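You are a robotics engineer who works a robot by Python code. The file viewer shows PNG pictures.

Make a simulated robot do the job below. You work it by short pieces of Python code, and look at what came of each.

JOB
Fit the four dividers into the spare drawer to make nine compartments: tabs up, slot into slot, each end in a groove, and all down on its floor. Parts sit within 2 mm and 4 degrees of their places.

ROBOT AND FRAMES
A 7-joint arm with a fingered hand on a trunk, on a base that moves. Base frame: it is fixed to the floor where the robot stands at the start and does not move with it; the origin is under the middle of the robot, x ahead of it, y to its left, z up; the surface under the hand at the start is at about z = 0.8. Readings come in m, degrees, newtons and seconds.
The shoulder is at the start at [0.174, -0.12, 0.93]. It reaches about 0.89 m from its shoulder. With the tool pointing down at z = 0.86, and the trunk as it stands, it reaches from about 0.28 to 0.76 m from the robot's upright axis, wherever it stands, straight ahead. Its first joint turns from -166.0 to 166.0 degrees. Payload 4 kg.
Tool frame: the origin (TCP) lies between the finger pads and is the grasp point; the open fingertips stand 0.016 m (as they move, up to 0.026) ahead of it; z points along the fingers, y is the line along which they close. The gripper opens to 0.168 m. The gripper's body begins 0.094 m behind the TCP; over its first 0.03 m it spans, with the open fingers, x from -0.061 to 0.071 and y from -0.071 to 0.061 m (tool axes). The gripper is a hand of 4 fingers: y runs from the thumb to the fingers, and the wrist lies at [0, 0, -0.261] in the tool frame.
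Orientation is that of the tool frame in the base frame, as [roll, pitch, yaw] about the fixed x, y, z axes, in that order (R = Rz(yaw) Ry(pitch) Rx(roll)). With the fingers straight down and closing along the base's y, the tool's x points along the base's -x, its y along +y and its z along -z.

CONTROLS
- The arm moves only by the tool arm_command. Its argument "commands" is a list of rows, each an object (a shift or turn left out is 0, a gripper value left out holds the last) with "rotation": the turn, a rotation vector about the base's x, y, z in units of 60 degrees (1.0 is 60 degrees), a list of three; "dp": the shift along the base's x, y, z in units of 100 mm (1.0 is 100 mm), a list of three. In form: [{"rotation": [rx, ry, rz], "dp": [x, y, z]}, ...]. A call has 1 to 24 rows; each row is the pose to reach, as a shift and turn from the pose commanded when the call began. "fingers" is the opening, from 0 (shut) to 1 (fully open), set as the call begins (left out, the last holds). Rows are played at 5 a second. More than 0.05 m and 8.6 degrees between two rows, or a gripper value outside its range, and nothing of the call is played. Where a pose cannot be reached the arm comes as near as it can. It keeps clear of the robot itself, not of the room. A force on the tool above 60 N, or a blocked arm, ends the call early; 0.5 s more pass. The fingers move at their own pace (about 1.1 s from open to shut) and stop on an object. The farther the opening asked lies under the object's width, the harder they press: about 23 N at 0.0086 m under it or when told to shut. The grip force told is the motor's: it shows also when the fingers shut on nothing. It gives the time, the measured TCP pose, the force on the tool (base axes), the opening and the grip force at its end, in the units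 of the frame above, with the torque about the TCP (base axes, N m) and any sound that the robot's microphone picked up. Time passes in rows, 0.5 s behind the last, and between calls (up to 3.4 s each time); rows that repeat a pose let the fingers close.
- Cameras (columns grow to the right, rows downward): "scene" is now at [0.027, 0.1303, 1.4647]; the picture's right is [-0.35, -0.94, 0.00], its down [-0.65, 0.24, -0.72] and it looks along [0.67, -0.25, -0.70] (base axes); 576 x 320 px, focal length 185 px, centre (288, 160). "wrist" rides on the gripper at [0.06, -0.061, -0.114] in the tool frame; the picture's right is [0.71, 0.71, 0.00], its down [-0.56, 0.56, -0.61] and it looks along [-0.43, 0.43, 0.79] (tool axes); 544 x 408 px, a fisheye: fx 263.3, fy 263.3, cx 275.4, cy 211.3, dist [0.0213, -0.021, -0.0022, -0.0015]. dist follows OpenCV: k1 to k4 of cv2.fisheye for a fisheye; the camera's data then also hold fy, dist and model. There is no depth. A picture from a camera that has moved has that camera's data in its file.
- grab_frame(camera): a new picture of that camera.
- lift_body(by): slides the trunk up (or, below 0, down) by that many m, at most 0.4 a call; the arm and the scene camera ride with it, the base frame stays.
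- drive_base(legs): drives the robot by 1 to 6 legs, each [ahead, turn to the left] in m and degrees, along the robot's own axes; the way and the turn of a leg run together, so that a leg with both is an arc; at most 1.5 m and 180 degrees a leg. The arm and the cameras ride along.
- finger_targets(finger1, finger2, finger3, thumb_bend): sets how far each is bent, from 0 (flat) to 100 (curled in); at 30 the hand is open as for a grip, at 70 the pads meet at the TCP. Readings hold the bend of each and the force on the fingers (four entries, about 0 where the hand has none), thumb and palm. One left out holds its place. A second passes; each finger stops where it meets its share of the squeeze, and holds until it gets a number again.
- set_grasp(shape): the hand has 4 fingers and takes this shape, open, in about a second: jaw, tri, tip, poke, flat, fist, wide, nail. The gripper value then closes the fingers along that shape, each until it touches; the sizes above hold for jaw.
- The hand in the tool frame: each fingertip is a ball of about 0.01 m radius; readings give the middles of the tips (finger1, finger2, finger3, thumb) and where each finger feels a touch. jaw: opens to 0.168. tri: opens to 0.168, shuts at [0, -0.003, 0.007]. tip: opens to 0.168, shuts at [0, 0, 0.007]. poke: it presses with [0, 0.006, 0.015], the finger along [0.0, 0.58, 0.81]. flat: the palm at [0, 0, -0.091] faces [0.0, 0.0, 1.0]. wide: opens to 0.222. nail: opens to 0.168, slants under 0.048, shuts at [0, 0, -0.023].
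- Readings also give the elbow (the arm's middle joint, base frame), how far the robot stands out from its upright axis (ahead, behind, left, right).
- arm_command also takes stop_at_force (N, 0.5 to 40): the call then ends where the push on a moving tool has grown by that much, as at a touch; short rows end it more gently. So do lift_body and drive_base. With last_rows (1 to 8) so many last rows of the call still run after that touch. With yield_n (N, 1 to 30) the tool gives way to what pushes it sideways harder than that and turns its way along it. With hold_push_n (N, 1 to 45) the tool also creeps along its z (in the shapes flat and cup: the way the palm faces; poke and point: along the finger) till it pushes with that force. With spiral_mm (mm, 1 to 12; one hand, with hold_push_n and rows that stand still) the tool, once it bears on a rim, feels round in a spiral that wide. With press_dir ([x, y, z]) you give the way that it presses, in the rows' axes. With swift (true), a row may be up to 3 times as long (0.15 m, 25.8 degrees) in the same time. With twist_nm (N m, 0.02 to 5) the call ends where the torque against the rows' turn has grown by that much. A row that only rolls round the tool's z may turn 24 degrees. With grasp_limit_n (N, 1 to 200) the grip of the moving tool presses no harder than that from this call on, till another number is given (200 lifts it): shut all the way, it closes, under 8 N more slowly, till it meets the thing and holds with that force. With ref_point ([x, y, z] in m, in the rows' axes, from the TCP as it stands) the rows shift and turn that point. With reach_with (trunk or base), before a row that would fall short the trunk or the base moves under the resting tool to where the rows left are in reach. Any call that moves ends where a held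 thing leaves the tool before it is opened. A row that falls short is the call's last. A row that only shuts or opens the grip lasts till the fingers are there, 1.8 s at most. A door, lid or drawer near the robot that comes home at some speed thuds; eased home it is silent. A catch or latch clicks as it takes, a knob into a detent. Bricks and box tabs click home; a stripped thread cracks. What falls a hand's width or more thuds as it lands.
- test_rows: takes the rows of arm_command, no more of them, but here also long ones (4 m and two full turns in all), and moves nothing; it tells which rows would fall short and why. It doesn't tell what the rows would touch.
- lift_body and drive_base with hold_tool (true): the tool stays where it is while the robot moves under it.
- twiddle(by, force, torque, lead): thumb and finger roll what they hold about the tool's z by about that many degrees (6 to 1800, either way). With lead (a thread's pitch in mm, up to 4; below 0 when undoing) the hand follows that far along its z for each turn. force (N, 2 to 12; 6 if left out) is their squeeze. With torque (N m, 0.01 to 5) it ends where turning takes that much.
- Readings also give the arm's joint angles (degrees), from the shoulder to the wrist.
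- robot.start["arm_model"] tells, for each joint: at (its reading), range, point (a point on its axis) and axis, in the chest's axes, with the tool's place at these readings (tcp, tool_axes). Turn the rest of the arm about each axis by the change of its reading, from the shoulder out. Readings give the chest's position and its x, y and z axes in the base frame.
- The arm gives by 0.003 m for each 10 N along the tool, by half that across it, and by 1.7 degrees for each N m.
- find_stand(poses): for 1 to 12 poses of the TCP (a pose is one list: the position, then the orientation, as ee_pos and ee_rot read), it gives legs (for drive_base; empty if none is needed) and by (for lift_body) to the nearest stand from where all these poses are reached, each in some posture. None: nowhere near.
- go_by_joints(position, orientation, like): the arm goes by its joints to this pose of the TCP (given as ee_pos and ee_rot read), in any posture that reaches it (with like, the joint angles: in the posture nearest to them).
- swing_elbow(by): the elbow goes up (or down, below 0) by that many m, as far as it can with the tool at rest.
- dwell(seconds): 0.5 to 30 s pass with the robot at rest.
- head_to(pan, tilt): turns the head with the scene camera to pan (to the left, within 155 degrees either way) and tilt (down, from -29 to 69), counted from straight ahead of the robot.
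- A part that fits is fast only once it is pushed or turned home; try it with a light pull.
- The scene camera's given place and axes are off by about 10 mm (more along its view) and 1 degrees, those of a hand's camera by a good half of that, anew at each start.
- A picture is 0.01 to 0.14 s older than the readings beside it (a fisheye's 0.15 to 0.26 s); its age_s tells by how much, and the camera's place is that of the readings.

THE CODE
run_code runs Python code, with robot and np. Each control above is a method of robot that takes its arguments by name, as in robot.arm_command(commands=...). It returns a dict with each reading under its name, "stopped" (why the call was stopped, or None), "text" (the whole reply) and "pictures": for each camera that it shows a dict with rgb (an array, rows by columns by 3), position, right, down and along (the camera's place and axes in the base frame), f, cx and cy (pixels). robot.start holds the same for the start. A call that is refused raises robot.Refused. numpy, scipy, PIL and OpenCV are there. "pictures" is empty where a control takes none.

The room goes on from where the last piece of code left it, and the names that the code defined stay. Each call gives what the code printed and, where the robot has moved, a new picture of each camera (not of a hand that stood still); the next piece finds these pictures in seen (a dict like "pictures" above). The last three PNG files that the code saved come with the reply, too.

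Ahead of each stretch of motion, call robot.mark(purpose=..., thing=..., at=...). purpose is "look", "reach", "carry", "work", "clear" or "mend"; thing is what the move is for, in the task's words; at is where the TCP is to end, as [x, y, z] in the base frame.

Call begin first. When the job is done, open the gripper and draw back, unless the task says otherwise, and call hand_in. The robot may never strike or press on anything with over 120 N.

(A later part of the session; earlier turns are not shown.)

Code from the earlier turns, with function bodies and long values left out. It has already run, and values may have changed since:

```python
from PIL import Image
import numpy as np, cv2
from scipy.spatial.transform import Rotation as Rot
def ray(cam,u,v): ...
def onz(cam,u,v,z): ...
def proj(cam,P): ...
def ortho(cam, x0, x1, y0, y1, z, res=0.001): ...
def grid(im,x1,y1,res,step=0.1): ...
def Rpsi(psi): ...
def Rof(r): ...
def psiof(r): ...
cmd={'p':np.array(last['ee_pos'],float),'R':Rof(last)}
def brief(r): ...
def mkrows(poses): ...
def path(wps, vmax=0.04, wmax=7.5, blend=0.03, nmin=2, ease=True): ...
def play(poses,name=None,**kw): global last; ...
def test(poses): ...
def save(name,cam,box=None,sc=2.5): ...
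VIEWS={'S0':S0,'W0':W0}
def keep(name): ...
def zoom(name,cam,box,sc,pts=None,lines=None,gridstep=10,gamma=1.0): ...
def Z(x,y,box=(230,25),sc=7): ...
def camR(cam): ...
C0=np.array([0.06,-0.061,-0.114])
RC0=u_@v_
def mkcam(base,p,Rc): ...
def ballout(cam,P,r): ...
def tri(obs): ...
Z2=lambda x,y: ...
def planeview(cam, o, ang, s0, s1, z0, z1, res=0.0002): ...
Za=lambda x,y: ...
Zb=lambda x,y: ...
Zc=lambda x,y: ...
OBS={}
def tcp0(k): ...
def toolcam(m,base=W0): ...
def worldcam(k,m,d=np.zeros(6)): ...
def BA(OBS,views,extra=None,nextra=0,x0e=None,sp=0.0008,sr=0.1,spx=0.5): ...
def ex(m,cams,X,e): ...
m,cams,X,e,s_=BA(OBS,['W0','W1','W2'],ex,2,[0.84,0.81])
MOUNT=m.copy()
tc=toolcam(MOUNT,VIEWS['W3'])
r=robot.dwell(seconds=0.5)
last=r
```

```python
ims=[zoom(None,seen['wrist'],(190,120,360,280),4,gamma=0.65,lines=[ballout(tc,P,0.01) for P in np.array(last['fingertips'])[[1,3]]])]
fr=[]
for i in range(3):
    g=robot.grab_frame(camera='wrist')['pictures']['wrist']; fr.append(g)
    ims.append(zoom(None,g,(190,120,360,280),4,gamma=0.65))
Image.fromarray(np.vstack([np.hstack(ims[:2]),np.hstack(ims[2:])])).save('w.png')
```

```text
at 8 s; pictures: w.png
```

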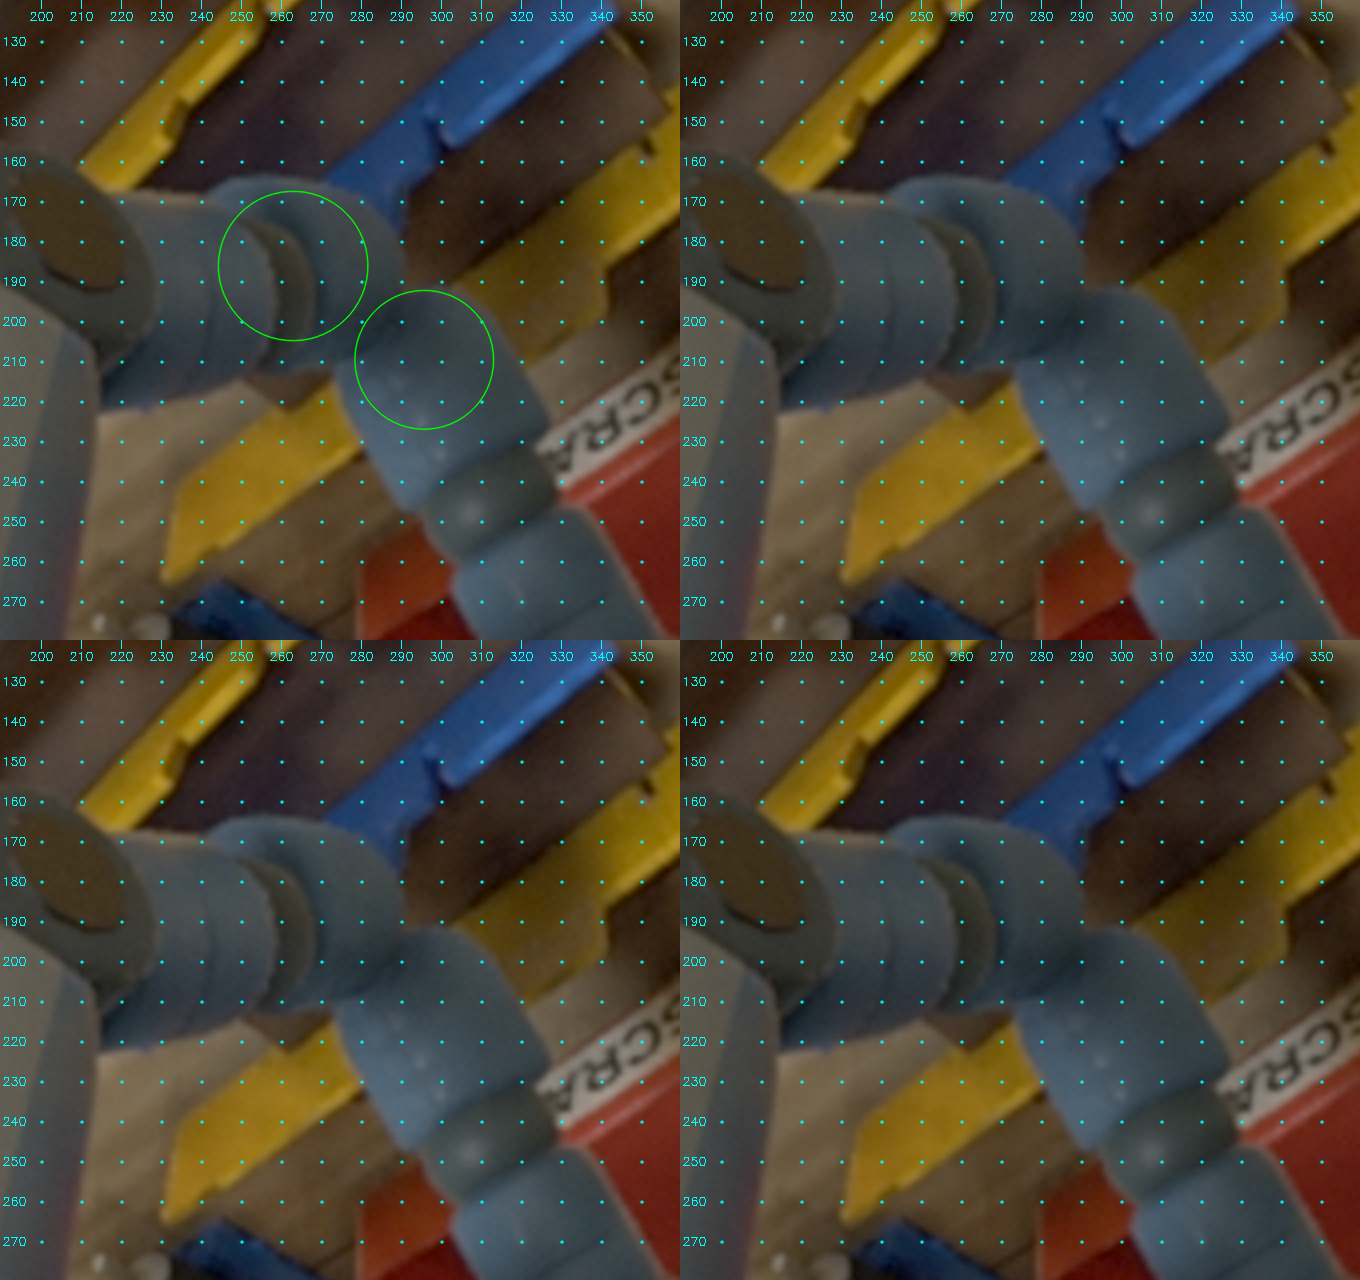

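```python
Z3=lambda x,y:Z(x,y,(190,100),7)
OBS['blue L']['W3']=Z3(1087,157); OBS['blue R']['W3']=Z3(249,865); OBS['y2 R']['W3']=Z3(293,1166); OBS['y2 botR']['W3']=Z3(312,990)
OBS['y2 botL']['W3']=Z3(1453,83); OBS['scrap1']['W3']=Z3(1235,705); OBS['scrap2']['W3']=Z3(1272,797)
def ex(m,cams,X,e):
    o=[(X[k][2]-e[0])/0.0005 for k in ('blue L','blue R','y2 L','y2 R','y1 L','y1 R')]
    o+=[(X[k][2]-e[1])/0.0007 for k in ('y2 botL','y2 botR','y1 botR')]
    o+=list((proj(toolcam(m),[0,0,0.005])[0]-np.array([282,198.5]))/2.0)
    return np.array(o)
m,cams,X,e,s_=BA(OBS,['W0','W1','W2','W3'],ex,2,[0.84,0.81])
for k in X: print(k,X[k].round(4))
MOUNT=m.copy()
mid=(X['blue L']+X['blue R'])/2; d=X['blue R']-X['blue L']; ang=np.degrees(np.arctan2(d[0],-d[1])); n=np.array([np.cos(np.radians(ang)),np.sin(np.radians(ang)),0])
print(mid,ang)
ims=[planeview(cams[v],mid-0.0025*n,ang,-0.065,0.065,0.80,0.852,0.00015) for v in ('W1','W2','W3')]
Image.fromarray(np.vstack(ims)).save('w.png')
```

```text
mount mm [-2.95 -0.85 -0.41] deg [ 0.05 -0.09  0.14] sd [1.57 1.65 2.4 ] [0.21 0.2  0.27] cost 17.96530504393671 62
W0 [0.05 0.04 0.09] [-0.01  0.    0.01]
W1 [-0.13 -0.34 -0.01] [ 0.01  0.   -0.05]
W2 [-0.08  0.35 -0.32] [ 0.02  0.01 -0.01]
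W3 [ 0.16 -0.06  0.24] [-0.02 -0.02  0.03]
blue L [0.5144 0.4644 0.8365]
blue R [0.5388 0.3577 0.8365]
y2 L [0.5391 0.5062 0.8365]
y2 R [0.5804 0.331  0.8363]
y1 L [0.4731 0.4903 0.8365]
y2 botL [0.5388 0.5058 0.8053]
y2 botR [0.5792 0.3303 0.8054]
y2 tabR [0.561  0.4207 0.8451]
blue tabR [0.53   0.4005 0.8465]
scrap1 [0.5998 0.4544 0.8069]
scrap2 [0.6008 0.4542 0.8236]
scrap3 [0.6143 0.3952 0.8246]
scrap4 [0.6152 0.3948 0.8052]
y1 botR [0.5128 0.3152 0.8053]
y1 R [0.5139 0.3151 0.8365]
plug1 [0.6463 0.2247 0.8057]
plug2 [0.691  0.2123 0.8053]
railtop [0.5326 0.2614 0.8547]
railtop2 [0.5226 0.2593 0.852 ]
shaft [0.6024 0.2885 0.8154]
shaft2 [0.7177 0.3151 0.8161]
[0.52659507 0.41102507 0.83651066] 12.894492465364587
at 8 s; pictures: w.png
```

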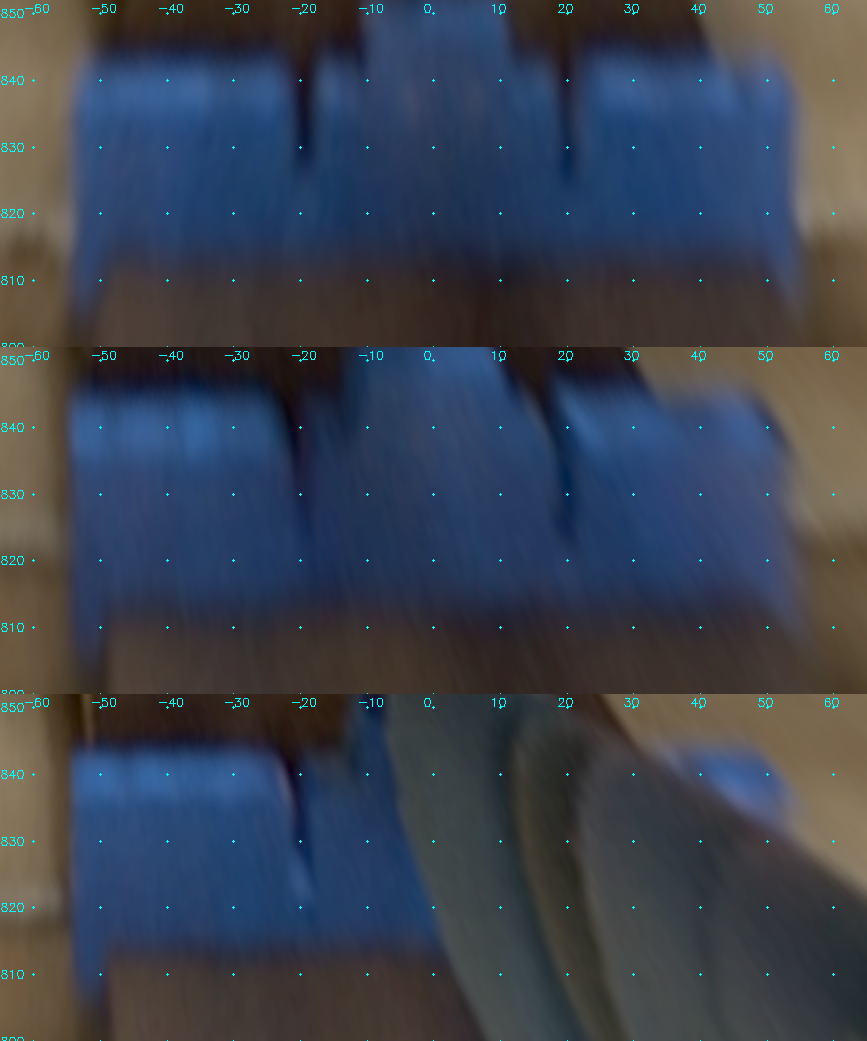

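```python
r=play(path([((0.5260,0.4094,0.8462),12.8)],vmax=0.008,nmin=4),'A4',fingers=0.07,stop_at_force=4)
print(r['fingertips'],r['finger forces'])
if not r['stopped']:
    r=play([(cmd['p'],cmd['R'])]*2,'A5',fingers=0.0)
    print(r['text'])
```

```text
t 9.1 stop None pos [0.5259, 0.4104, 0.8472] psi 13.20 zax [ 9.0e-04  3.8e-03 -1.0e+00] F [1.0, 0.6, -0.7] M [-0.02, -0.03, 0.01] gap 0.0109 ff 0.0 q [-21.2, -27.1, 38.4, 75.7, -0.2, 65.7, 35.3]
[[0.1247, -0.0001, -0.0134], [-0.0001, 0.015, 0.0073], [-0.1244, 0.0002, -0.0129], [-0.0005, -0.0157, 0.0063]] [0.0, 0.0, 0.0, 0.0, 0.0, 0.0]
t 10.3 stop None pos [0.5259, 0.4104, 0.8473] psi 13.20 zax [ 9.0e-04  3.8e-03 -1.0e+00] F [0.7, -0.1, 0.0] M [-0.02, 0.0, 0.01] gap 0.0 ff 23.0 q [-21.2, -27.1, 38.4, 75.7, -0.2, 65.6, 35.3]
time_s: 10.3
ee_pos: [0.5259, 0.4104, 0.8473]
ee_rot: [179.9, -0.2, 103.2]
contact_force: [0.7, -0.1, 0.0]
mean force: [0.04, -0.19, 0.38]
moment: [-0.02, 0.0, 0.01]
finger_gap: 0.0
finger_force: 23.0
shape: tip
bend: [11.0, 71.0, 11.0, 72.0]
finger forces: [0.0, 22.5, 0.2, 0.1, 22.5, 0.1]
fingertips: [[0.1152, 0.0, -0.0063], [-0.0007, 0.0066, 0.0064], [-0.1161, -0.0004, -0.0064], [0.0001, -0.0076, 0.0048]]
touch: [-, [-0.0007, 0.0016, 0.0059], -, [-0.0001, -0.0015, 0.0045]]
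joint angles: [-21.2, -27.1, 38.4, 75.7, -0.2, 65.6, 35.3]
elbow: [0.3391, 0.2037, 1.1915]
joints allow a turn about the tool's z of: [140.0, -210.0]
trunk travel left (down, up): [-0.494, 0.096]
robot x, y, heading: [0.0005, -0.0019, 0.0]
stands out: [0.586, 0.255, 0.539, 0.267]
chest position: [0.0016, 0.0008, 1.0088]
chest axes: [[1.0, 0.0, -0.0001], [0.0, 1.0, -0.0002], [0.0001, 0.0002, 1.0]]
head pan, tilt: [-20.6, 44.0]
at 10 s; pictures: scene, wrist
```

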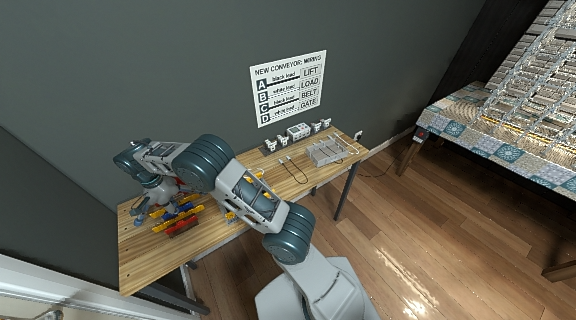

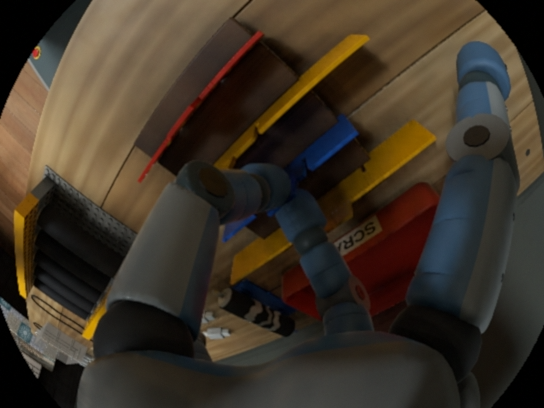

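```python
keep('4')
robot.mark(purpose='carry',thing='blue divider',at=[0.63,-0.27,0.85])
p=cmd['p'].copy()
r=play([(p+[0,0,z],cmd['R']) for z in (0.004,0.012,0.024,0.040,0.056,0.066)],'A6')
print(r['fingertips'],r.get('touch'))
```

```text
t 11.9 stop None pos [0.5251, 0.4089, 0.9126] psi 13.20 zax [ 9.0e-04  3.8e-03 -1.0e+00] F [-0.3, 0.4, -0.2] M [-0.03, -0.02, 0.0] gap 0.0 ff 22.6 q [-22.9, -24.7, 34.3, 69.3, -0.5, 76.2, 34.9]
[[0.0972, -0.0002, 0.0044], [-0.0007, 0.0066, 0.0064], [-0.0978, -0.0003, 0.0052], [0.0001, -0.0076, 0.0048]] [None, [0.0003, 0.0014, 0.0056], None, [-0.0003, -0.0009, 0.0055]]
at 12 s; pictures: scene, wrist
```

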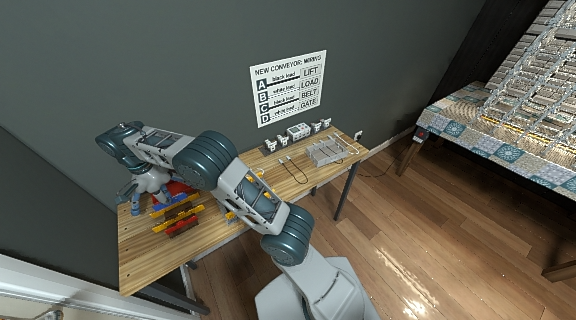

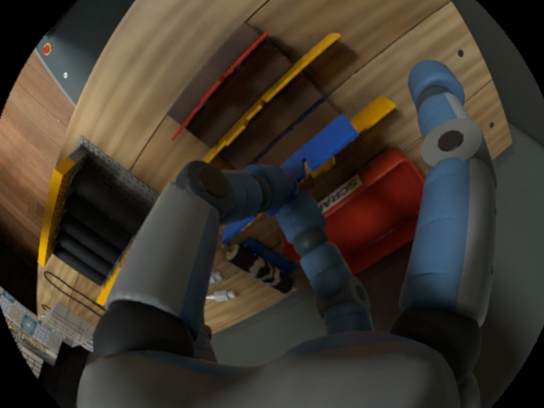

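```python
keep('5')
a=zoom(None,VIEWS['W4'],(200,90,400,260),5,gamma=0.65); b=zoom(None,VIEWS['W5'],(200,90,400,260),5,gamma=0.65)
Image.fromarray(np.vstack([a,b])).save('w.png')
```

```text
at 12 s; pictures: w.png
```

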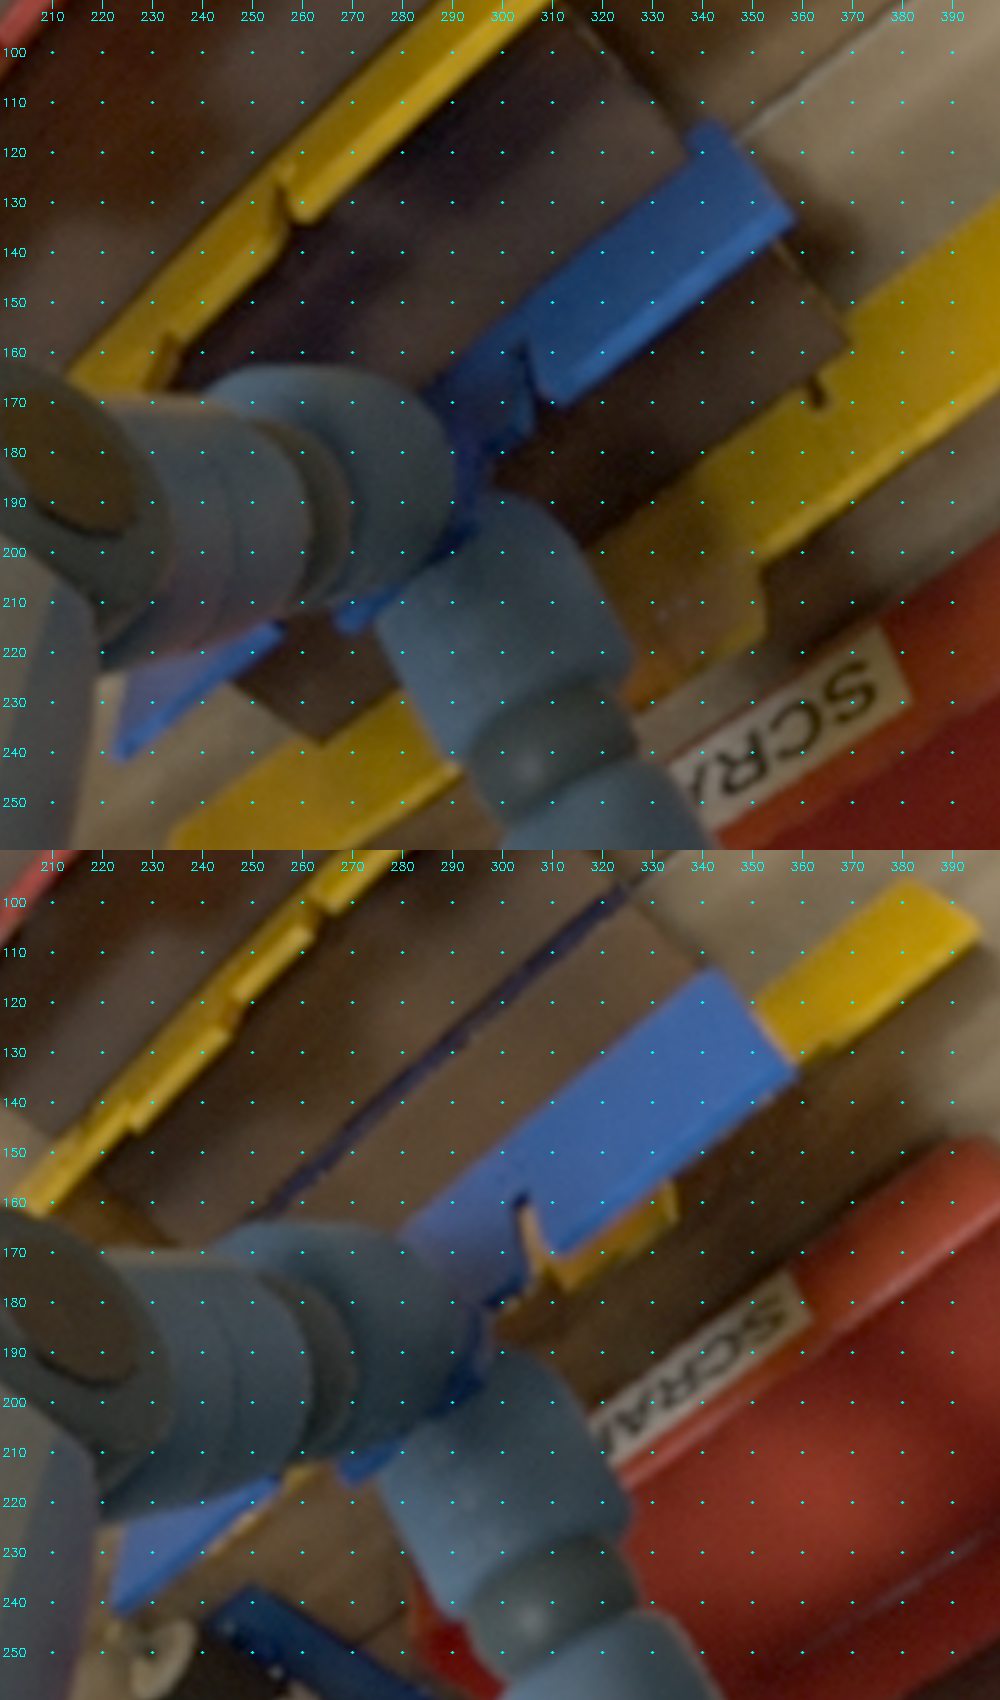

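```python
Zd=lambda x,y:Z(x,y,(0,10),6)
c0=cams['W0']
for z in (0.83,0.835,0.84):
    P={k:onz(c0,*Zd(*p),z) for k,p in {'NL':(615,445),'NR':(240,195),'FR':(100,518),'FL':(490,815),'gF1':(385,700),'gF2':(252,608),'gR1':(187,272),'gR2':(150,408),'gN1':(508,358)}.items()}
    print(z,{k:v[:2].round(4).tolist() for k,v in P.items()})
print({k:onz(c0,*Zd(*p),0.803)[:2].round(4).tolist() for k,p in {'FRb':(185,475),'NRb':(295,130),'gF1':(448,655),'gF2':(322,568),'gR1':(252,253),'gR2':(217,372),'gN1':(572,325)}.items()})
```

```text
0.83 {'NL': [0.564, -0.2228], 'NR': [0.5755, -0.3857], 'FR': [0.6943, -0.4019], 'FL': [0.6798, -0.2107], 'gF1': [0.6717, -0.258], 'gF2': [0.6784, -0.3185], 'gR1': [0.605, -0.3963], 'gR2': [0.649, -0.3917], 'gN1': [0.5635, -0.2638]}
0.835 {'NL': [0.5611, -0.2206], 'NR': [0.5724, -0.381], 'FR': [0.6894, -0.397], 'FL': [0.6752, -0.2086], 'gF1': [0.6671, -0.2553], 'gF2': [0.6738, -0.3148], 'gR1': [0.6015, -0.3915], 'gR2': [0.6448, -0.387], 'gN1': [0.5606, -0.261]}
0.84 {'NL': [0.5582, -0.2184], 'NR': [0.5693, -0.3763], 'FR': [0.6846, -0.3921], 'FL': [0.6705, -0.2066], 'gF1': [0.6626, -0.2525], 'gF2': [0.6691, -0.3112], 'gR1': [0.598, -0.3867], 'gR2': [0.6406, -0.3822], 'gN1': [0.5577, -0.2581]}
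{'FRb': [0.6816, -0.3883], 'NRb': [0.5651, -0.3983], 'gF1': [0.6674, -0.2566], 'gF2': [0.6729, -0.3142], 'gR1': [0.6044, -0.3936], 'gR2': [0.6439, -0.389], 'gN1': [0.5603, -0.2648]}
at 12 s; pictures: none, as the robot has not moved
```

```python
def camat(p,psi,m=None,base=None):
    m=MOUNT if m is None else m; R=Rpsi(psi) if np.isscalar(psi) else psi
    return mkcam(base or VIEWS['W5'],np.array(p)+R@(C0+m[:3]),R@RC0@Rot.from_rotvec(m[3:6]).as_matrix())
def seg(a,b,n=12): return np.linspace(a,b,n)
def drawer_lines(cx,cy,ang,L=0.184,W=0.112,z0=0.803,z1=0.835,g=(0.042,-0.016),h=(0.02,-0.02)):
    a=np.radians(ang); ex=np.array([np.cos(a),np.sin(a),0]); ey=np.array([-np.sin(a),np.cos(a),0])
    P=lambda u,v,z:np.array([cx,cy,z])+u*ex+v*ey
    c=[(W/2,L/2),(W/2,-L/2),(-W/2,-L/2),(-W/2,L/2)]
    Ls=[seg(P(*c[i],z1),P(*c[(i+1)%4],z1)) for i in range(4)]+[seg(P(*q,z0),P(*q,z1)) for q in c]
    for v in g:
        for u in (W/2,-W/2): Ls.append(seg(P(u,v,z0),P(u,v,z1)))
    for u in h:
        for v in (L/2,-L/2): Ls.append(seg(P(u,v,z0),P(u,v,z1)))
    return Ls
ims=[]
for p,psi in (((0.57,-0.12,0.95),-55),((0.58,-0.20,0.94),-70),((0.60,-0.24,0.92),-80),((0.614,-0.259,0.885),-85)):
    c=camat(p,psi); ims.append(zoom(None,c,(100,20,500,380),1.8,lines=[proj(c,l) for l in drawer_lines(0.618,-0.301,5)],gridstep=0))
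Image.fromarray(np.vstack([np.hstack(ims[:2]),np.hstack(ims[2:])])).save('w.png')
```

```text
at 12 s; pictures: w.png
```

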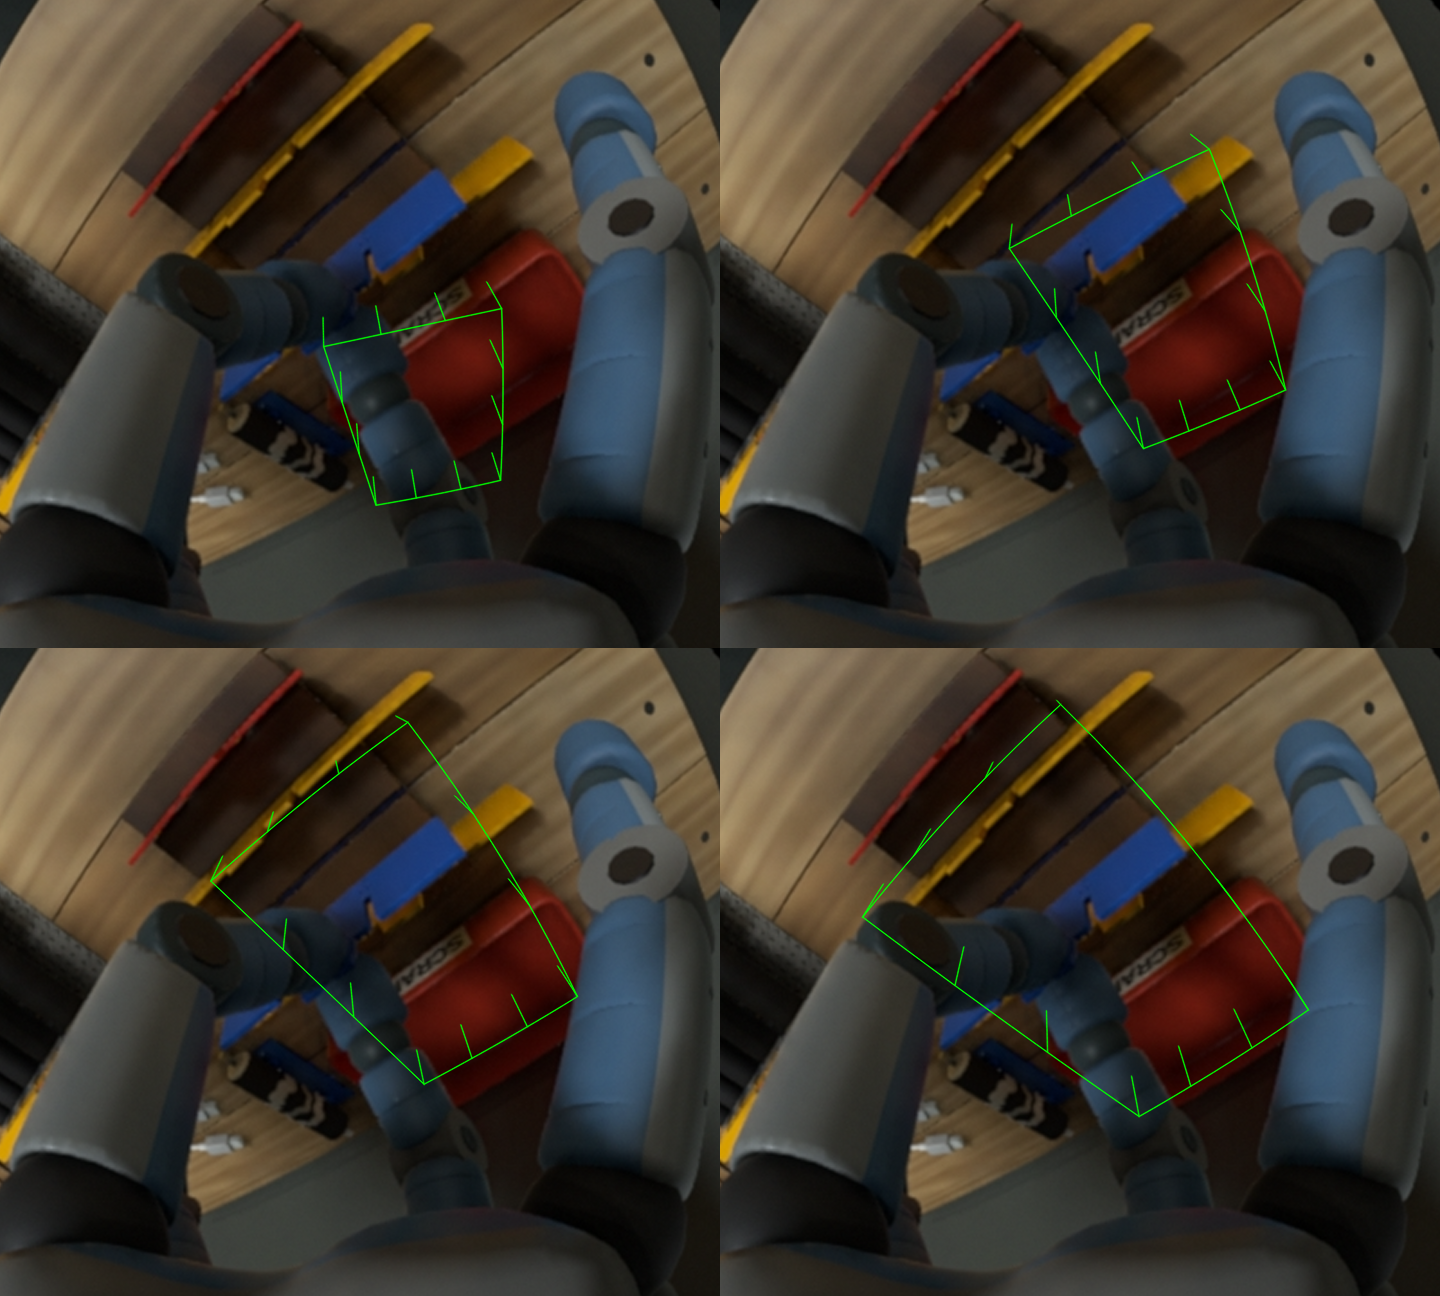

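```python
ps=path([((0.545,0.31,0.965),0),((0.605,-0.14,0.99),-66),((0.614,-0.259,0.975),-82)],vmax=0.042,blend=0.05)
print(len(ps))
r=play(ps,'A7')
print(r['fingertips'],r.get('touch'),r['bend'])
```

```text
19
t 16.2 stop None pos [0.6138, -0.2593, 0.9755] psi -81.90 zax [ 0.002  -0.0015 -1.    ] F [0.6, -0.3, -0.1] M [-0.02, 0.0, -0.02] gap 0.0 ff 22.9 q [23.2, 2.4, 28.5, 65.7, 0.3, 85.6, 56.0]
[[0.0972, -0.0002, 0.0044], [-0.0007, 0.0066, 0.0064], [-0.0978, -0.0003, 0.0052], [0.0001, -0.0076, 0.0048]] [None, [0.0005, 0.0008, 0.0057], None, [-0.0005, -0.0013, 0.0052]] [27.0, 71.0, 27.0, 72.0]
at 16 s; pictures: scene, wrist
```

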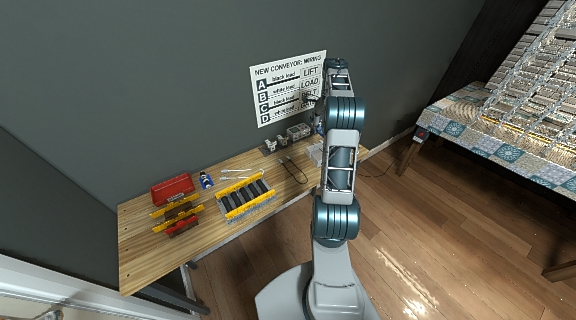

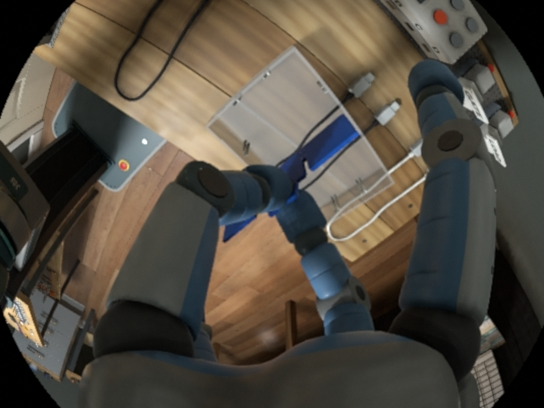

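```python
keep('6')
def avgframe(n=4):
    fs=[robot.grab_frame(camera='wrist')['pictures']['wrist'] for _ in range(n)]
    c=dict(fs[-1]); c['rgb']=np.mean([f['rgb'].astype(np.float32) for f in fs],0); return c
VIEWS['W6']=avgframe(6)
zoom('w.png',VIEWS['W6'],(195,45,415,275),6.5,gamma=0.9);
```

```text
at 16 s; pictures: w.png
```

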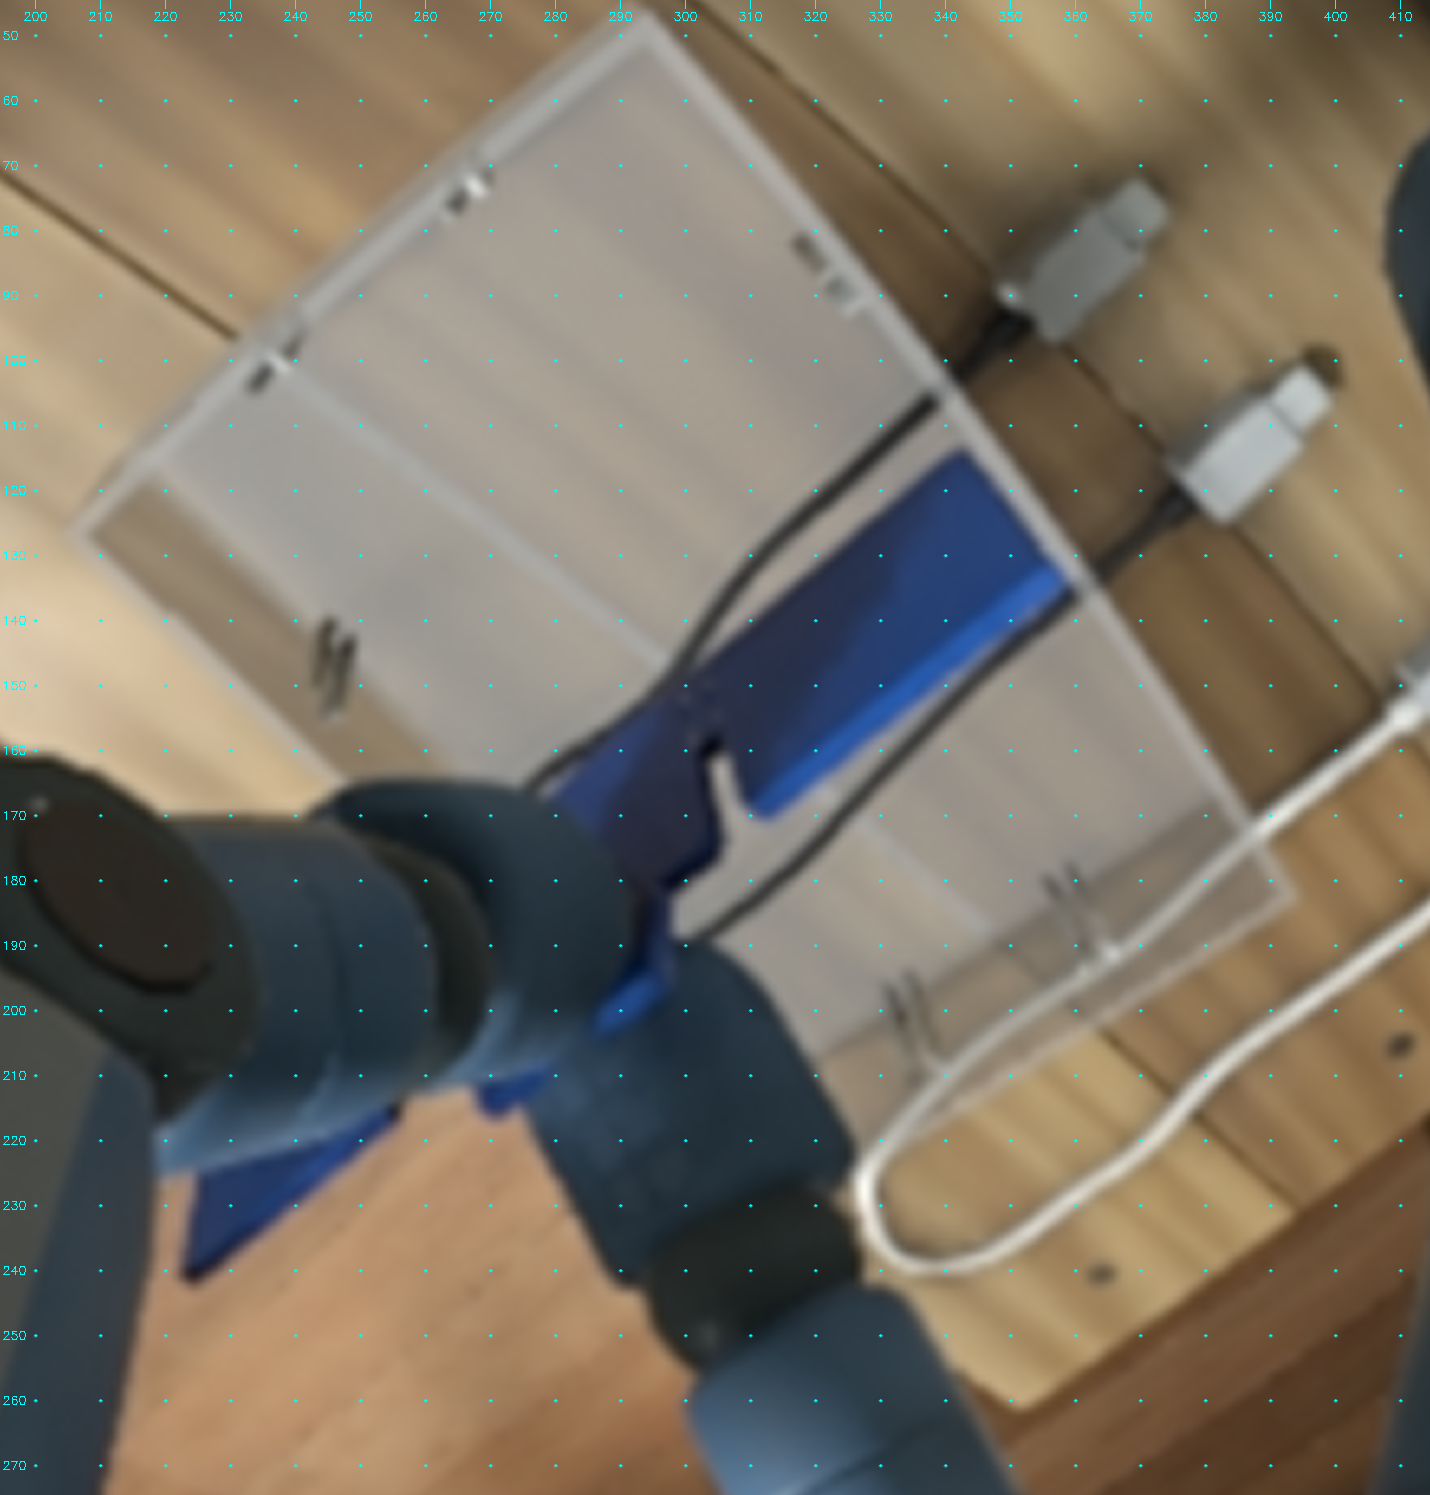

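```python
Z6=lambda x,y:Z(x,y,(195,45),6.5)
OBS['dNL']={'W0':Zd(613,447),'W6':Z6(87,535)}
OBS['dFR']={'W0':Zd(103,518),'W6':Z6(1284,895)}
OBS['dFL']={'W6':Z6(650,22),'W0':Zd(488,812)}
OBS['bplug1']={'W0':Zd(347,730),'W6':Z6(1092,260)}
OBS['bplug2']={'W0':Zd(253,672),'W6':Z6(1256,445)}
OBS['dFRb']={'W0':Zd(185,475),'W6':Z6(1215,800)}
def ex(m,cams,X,e):
    o=[(X[k][2]-e[0])/0.0005 for k in ('blue L','blue R','y2 L','y2 R','y1 L','y1 R')]
    o+=[(X[k][2]-e[1])/0.0007 for k in ('y2 botL','y2 botR','y1 botR')]
    o+=list((proj(toolcam(m),[0,0,0.005])[0]-np.array([282,198.5]))/2.0)
    return np.array(o)
m,cams,X,e,s_=BA(OBS,['W0','W1','W2','W3','W6'],ex,2,[0.84,0.81])
for k in X: print(k,X[k].round(4),{v:(proj(cams[v],X[k])[0]-OBS[k][v]).round(1).tolist() for v in OBS[k]})
def topview(cam,c,ang,z,hw,hl,res=0.0002,gamma=1.0,contrast=None):
    a=np.radians(ang); ex_=np.array([np.cos(a),np.sin(a),0]); ey=np.array([-np.sin(a),np.cos(a),0])
    us=np.arange(hw[1],hw[0],-res); vs=np.arange(hl[1],hl[0],-res)
    U,V=np.meshgrid(us,vs,indexing='ij')
    P=np.array([c[0],c[1],z])+U[...,None]*ex_+V[...,None]*ey
    uv=proj(cam,P.reshape(-1,3)).reshape(U.shape+(2,)).astype(np.float32)
    im=cv2.remap(cam['rgb'].astype(np.float32),uv[...,0],uv[...,1],cv2.INTER_CUBIC)
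    if contrast: im=(im-contrast[0])/(contrast[1]-contrast[0])*255
    im=np.ascontiguousarray((np.clip(im/255.,0,1)**gamma*255).astype(np.uint8))
    for v in np.arange(np.ceil(hl[0]/0.01)*0.01,hl[1],0.01):
        cc=int(round((hl[1]-v)/res)); cv2.putText(im,'%d'%round(v*1000),(cc-10,12),0,0.4,(0,255,255),1)
        for u in np.arange(np.ceil(hw[0]/0.01)*0.01,hw[1],0.01):
            cv2.circle(im,(cc,int(round((hw[1]-u)/res))),1,(255,0,0),-1)
    for u in np.arange(np.ceil(hw[0]/0.01)*0.01,hw[1],0.01):
        cv2.putText(im,'%d'%round(u*1000),(0,int(round((hw[1]-u)/res))+4),0,0.4,(0,255,255),1)
    return im
```

```text
mount mm [-2.64 -0.75 -0.77] deg [ 0.11 -0.25 -0.1 ] sd [1.29 1.31 1.9 ] [0.21 0.18 0.22] cost 21.04325107060298 68
W0 [-0.04  0.02  0.4 ] [-0.02 -0.   -0.01]
W1 [ 0.   -0.39  0.31] [ 0.02 -0.01 -0.05]
W2 [-0.04  0.38 -0.51] [ 0.01  0.   -0.01]
W3 [ 0.09 -0.13 -0.02] [-0.02 -0.02  0.03]
W6 [-0.    0.11 -0.19] [0.02 0.01 0.03]
blue L [0.5141 0.4642 0.8357] {'W1': [0.2, -0.0], 'W2': [0.1, 0.3], 'W3': [-0.2, -0.2]}
blue R [0.5389 0.357  0.8358] {'W1': [-0.3, 0.1], 'W2': [0.2, -0.0], 'W3': [0.0, -0.1]}
y2 L [0.5388 0.5062 0.8356] {'W1': [-0.1, -0.0], 'W2': [-0.0, -0.1], 'W0': [-0.2, 0.6]}
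y2 R [0.5808 0.3303 0.8356] {'W1': [0.1, 0.3], 'W2': [-0.3, 0.0], 'W0': [0.8, -1.0], 'W3': [0.4, 0.2]}
y1 L [0.4726 0.4902 0.8357] {'W1': [0.1, -0.1], 'W2': [-0.1, 0.0]}
y2 botL [0.5383 0.5057 0.8045] {'W1': [0.2, 0.1], 'W2': [-0.1, -0.1], 'W3': [0.0, -0.0]}
y2 botR [0.5794 0.3295 0.8046] {'W1': [-0.5, -0.3], 'W2': [0.5, 0.5], 'W0': [0.3, -0.4], 'W3': [0.0, 0.0]}
y2 tabR [0.5611 0.4204 0.8442] {'W1': [0.1, 0.2], 'W2': [-0.1, -0.1]}
blue tabR [0.5299 0.4002 0.8458] {'W1': [0.0, 0.1], 'W2': [-0.0, -0.0]}
scrap1 [0.5999 0.4543 0.8056] {'W1': [0.1, 0.3], 'W2': [0.2, -0.5], 'W3': [-0.2, 0.2]}
scrap2 [0.6009 0.4541 0.8224] {'W1': [-0.3, -0.2], 'W2': [0.1, 0.1], 'W3': [0.1, 0.0]}
scrap3 [0.6146 0.3948 0.8236] {'W1': [0.2, 0.1], 'W2': [-0.1, 0.1], 'W0': [0.2, -0.5]}
scrap4 [0.6155 0.3944 0.804 ] {'W1': [-0.2, -0.1], 'W2': [0.2, 0.0], 'W0': [0.0, 0.1]}
y1 botR [0.5129 0.3141 0.8044] {'W0': [0.6, -0.5], 'W1': [0.2, 0.4]}
y1 R [0.514  0.314  0.8357] {'W1': [-0.2, -0.0], 'W2': [0.2, -0.0]}
plug1 [0.6466 0.2238 0.8055] {'W0': [-0.1, 0.0], 'W1': [0.1, -0.4], 'W2': [-0.1, 0.3]}
plug2 [0.6914 0.2116 0.8051] {'W0': [-0.0, 0.0], 'W1': [0.2, 0.2], 'W2': [-0.2, -0.2]}
railtop [0.5327 0.2604 0.8545] {'W0': [-0.2, 0.3], 'W1': [-0.1, -0.2]}
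railtop2 [0.5227 0.2583 0.8518] {'W0': [-0.5, 0.7], 'W1': [-0.2, -0.4]}
shaft [0.6026 0.2877 0.8149] {'W0': [-0.5, 0.6], 'W1': [0.4, 0.2], 'W2': [-0.5, -0.6]}
shaft2 [0.7182 0.3147 0.8154] {'W0': [0.0, 0.1], 'W1': [-0.2, -0.1], 'W2': [0.1, 0.0]}
dNL [ 0.5573 -0.2172  0.8457] {'W0': [0.3, 0.3], 'W6': [0.1, 0.3]}
dFR [ 0.6806 -0.3873  0.8467] {'W0': [0.1, 0.0], 'W6': [0.0, 0.0]}
dFL [ 0.6689 -0.2075  0.844 ] {'W6': [0.0, 0.0], 'W0': [0.1, 0.1]}
bplug1 [ 0.7074 -0.2802  0.8149] {'W0': [-0.4, -0.3], 'W6': [-0.1, -0.3]}
bplug2 [ 0.7174 -0.3255  0.8127] {'W0': [0.0, 0.0], 'W6': [0.0, 0.0]}
dFRb [ 0.6797 -0.3878  0.8095] {'W0': [-0.5, -0.2], 'W6': [-0.1, -0.2]}
at 16 s; pictures: none, as the robot has not moved
```

```python
for z in (0.837,0.845):
    P={k:onz(cams['W6'],*OBS[k]['W6'],z) for k in ('dNL','dFL','dFR')}
    d=P['dFL']-P['dFR']; d2=P['dFL']-P['dNL']
    print(z,(P['dNL']+P['dFR'])/2,np.linalg.norm(d),np.linalg.norm(d2),np.degrees(np.arctan2(-d[0],d[1])),np.degrees(np.arctan2(d2[1],d2[0])))
Image.fromarray(topview(cams['W6'],(0.617,-0.305),4,0.837,(-0.07,0.07),(-0.11,0.11),0.00015,contrast=(40,200))).save('w.png')
```

```text
0.837 [ 0.61750723 -0.30650915  0.837     ] 0.18755211250044015 0.11582351301562974 3.741464274748794 4.950367740126014
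0.845 [ 0.61891822 -0.30281791  0.845     ] 0.18163979499340618 0.11217233908536063 3.741464274748821 4.950367740126024
at 16 s; pictures: w.png
```

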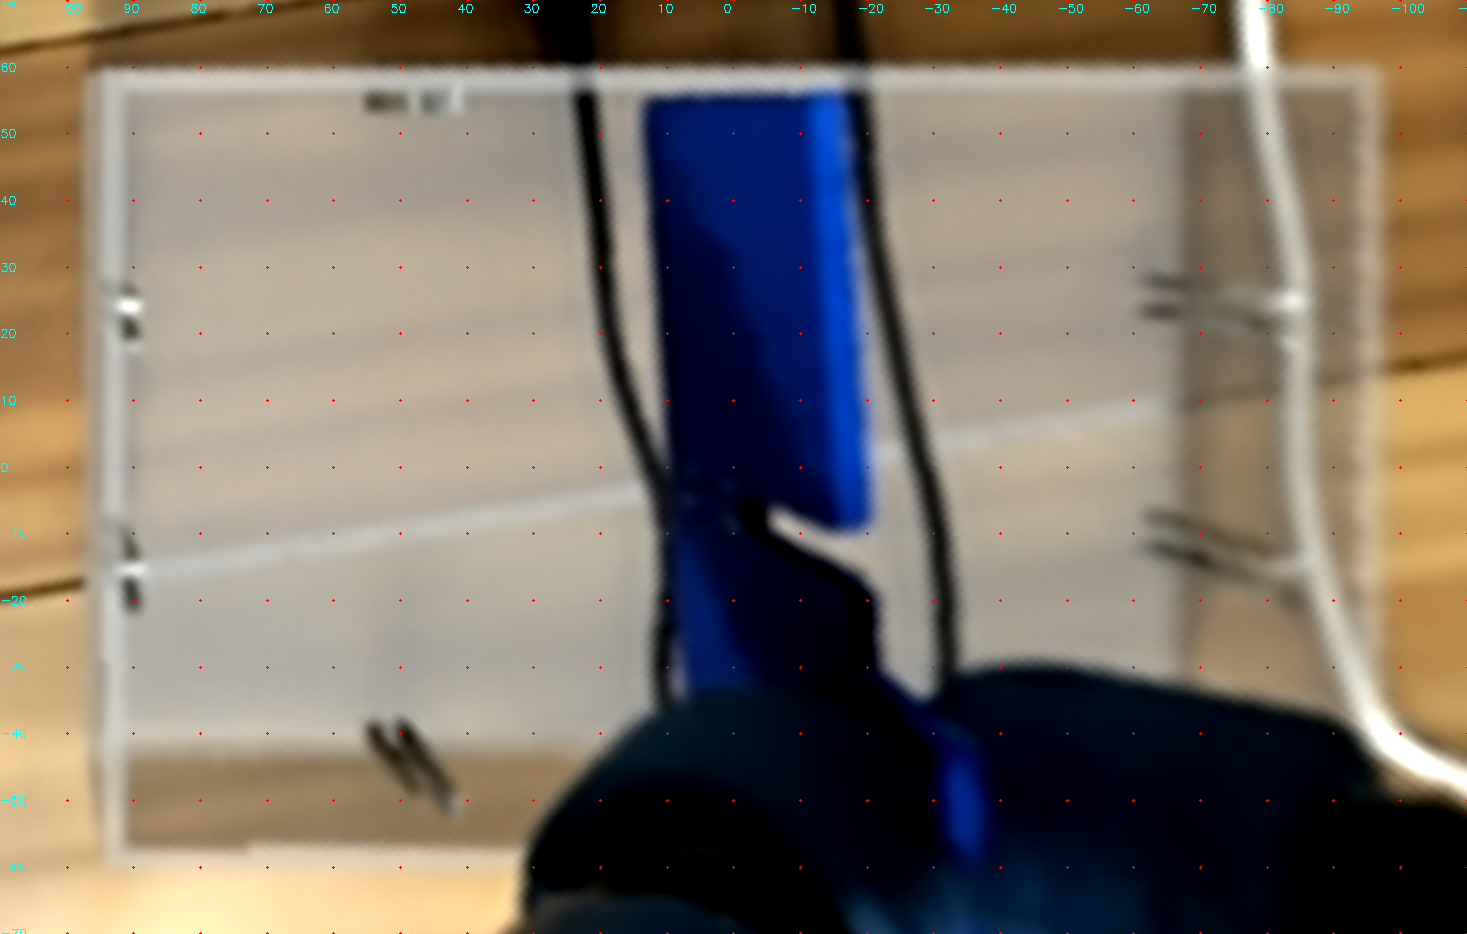

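```python
r=play(path([((0.615,-0.2605,0.925),-85.7)],vmax=0.025),'A8')
keep('7'); VIEWS['W7']=avgframe(6)
zoom('w.png',VIEWS['W7'],(170,25,450,285),5.3,gamma=0.9);
```

```text
t 17.6 stop None pos [0.6144, -0.26, 0.9263] psi -85.40 zax [ 0.0071 -0.0012 -1.    ] F [0.5, -0.5, -0.3] M [-0.02, 0.01, 0.02] gap 0.0 ff 22.7 q [22.4, 3.7, 29.0, 75.0, -0.1, 75.6, 59.4]
at 18 s; pictures: scene, wrist, w.png
```

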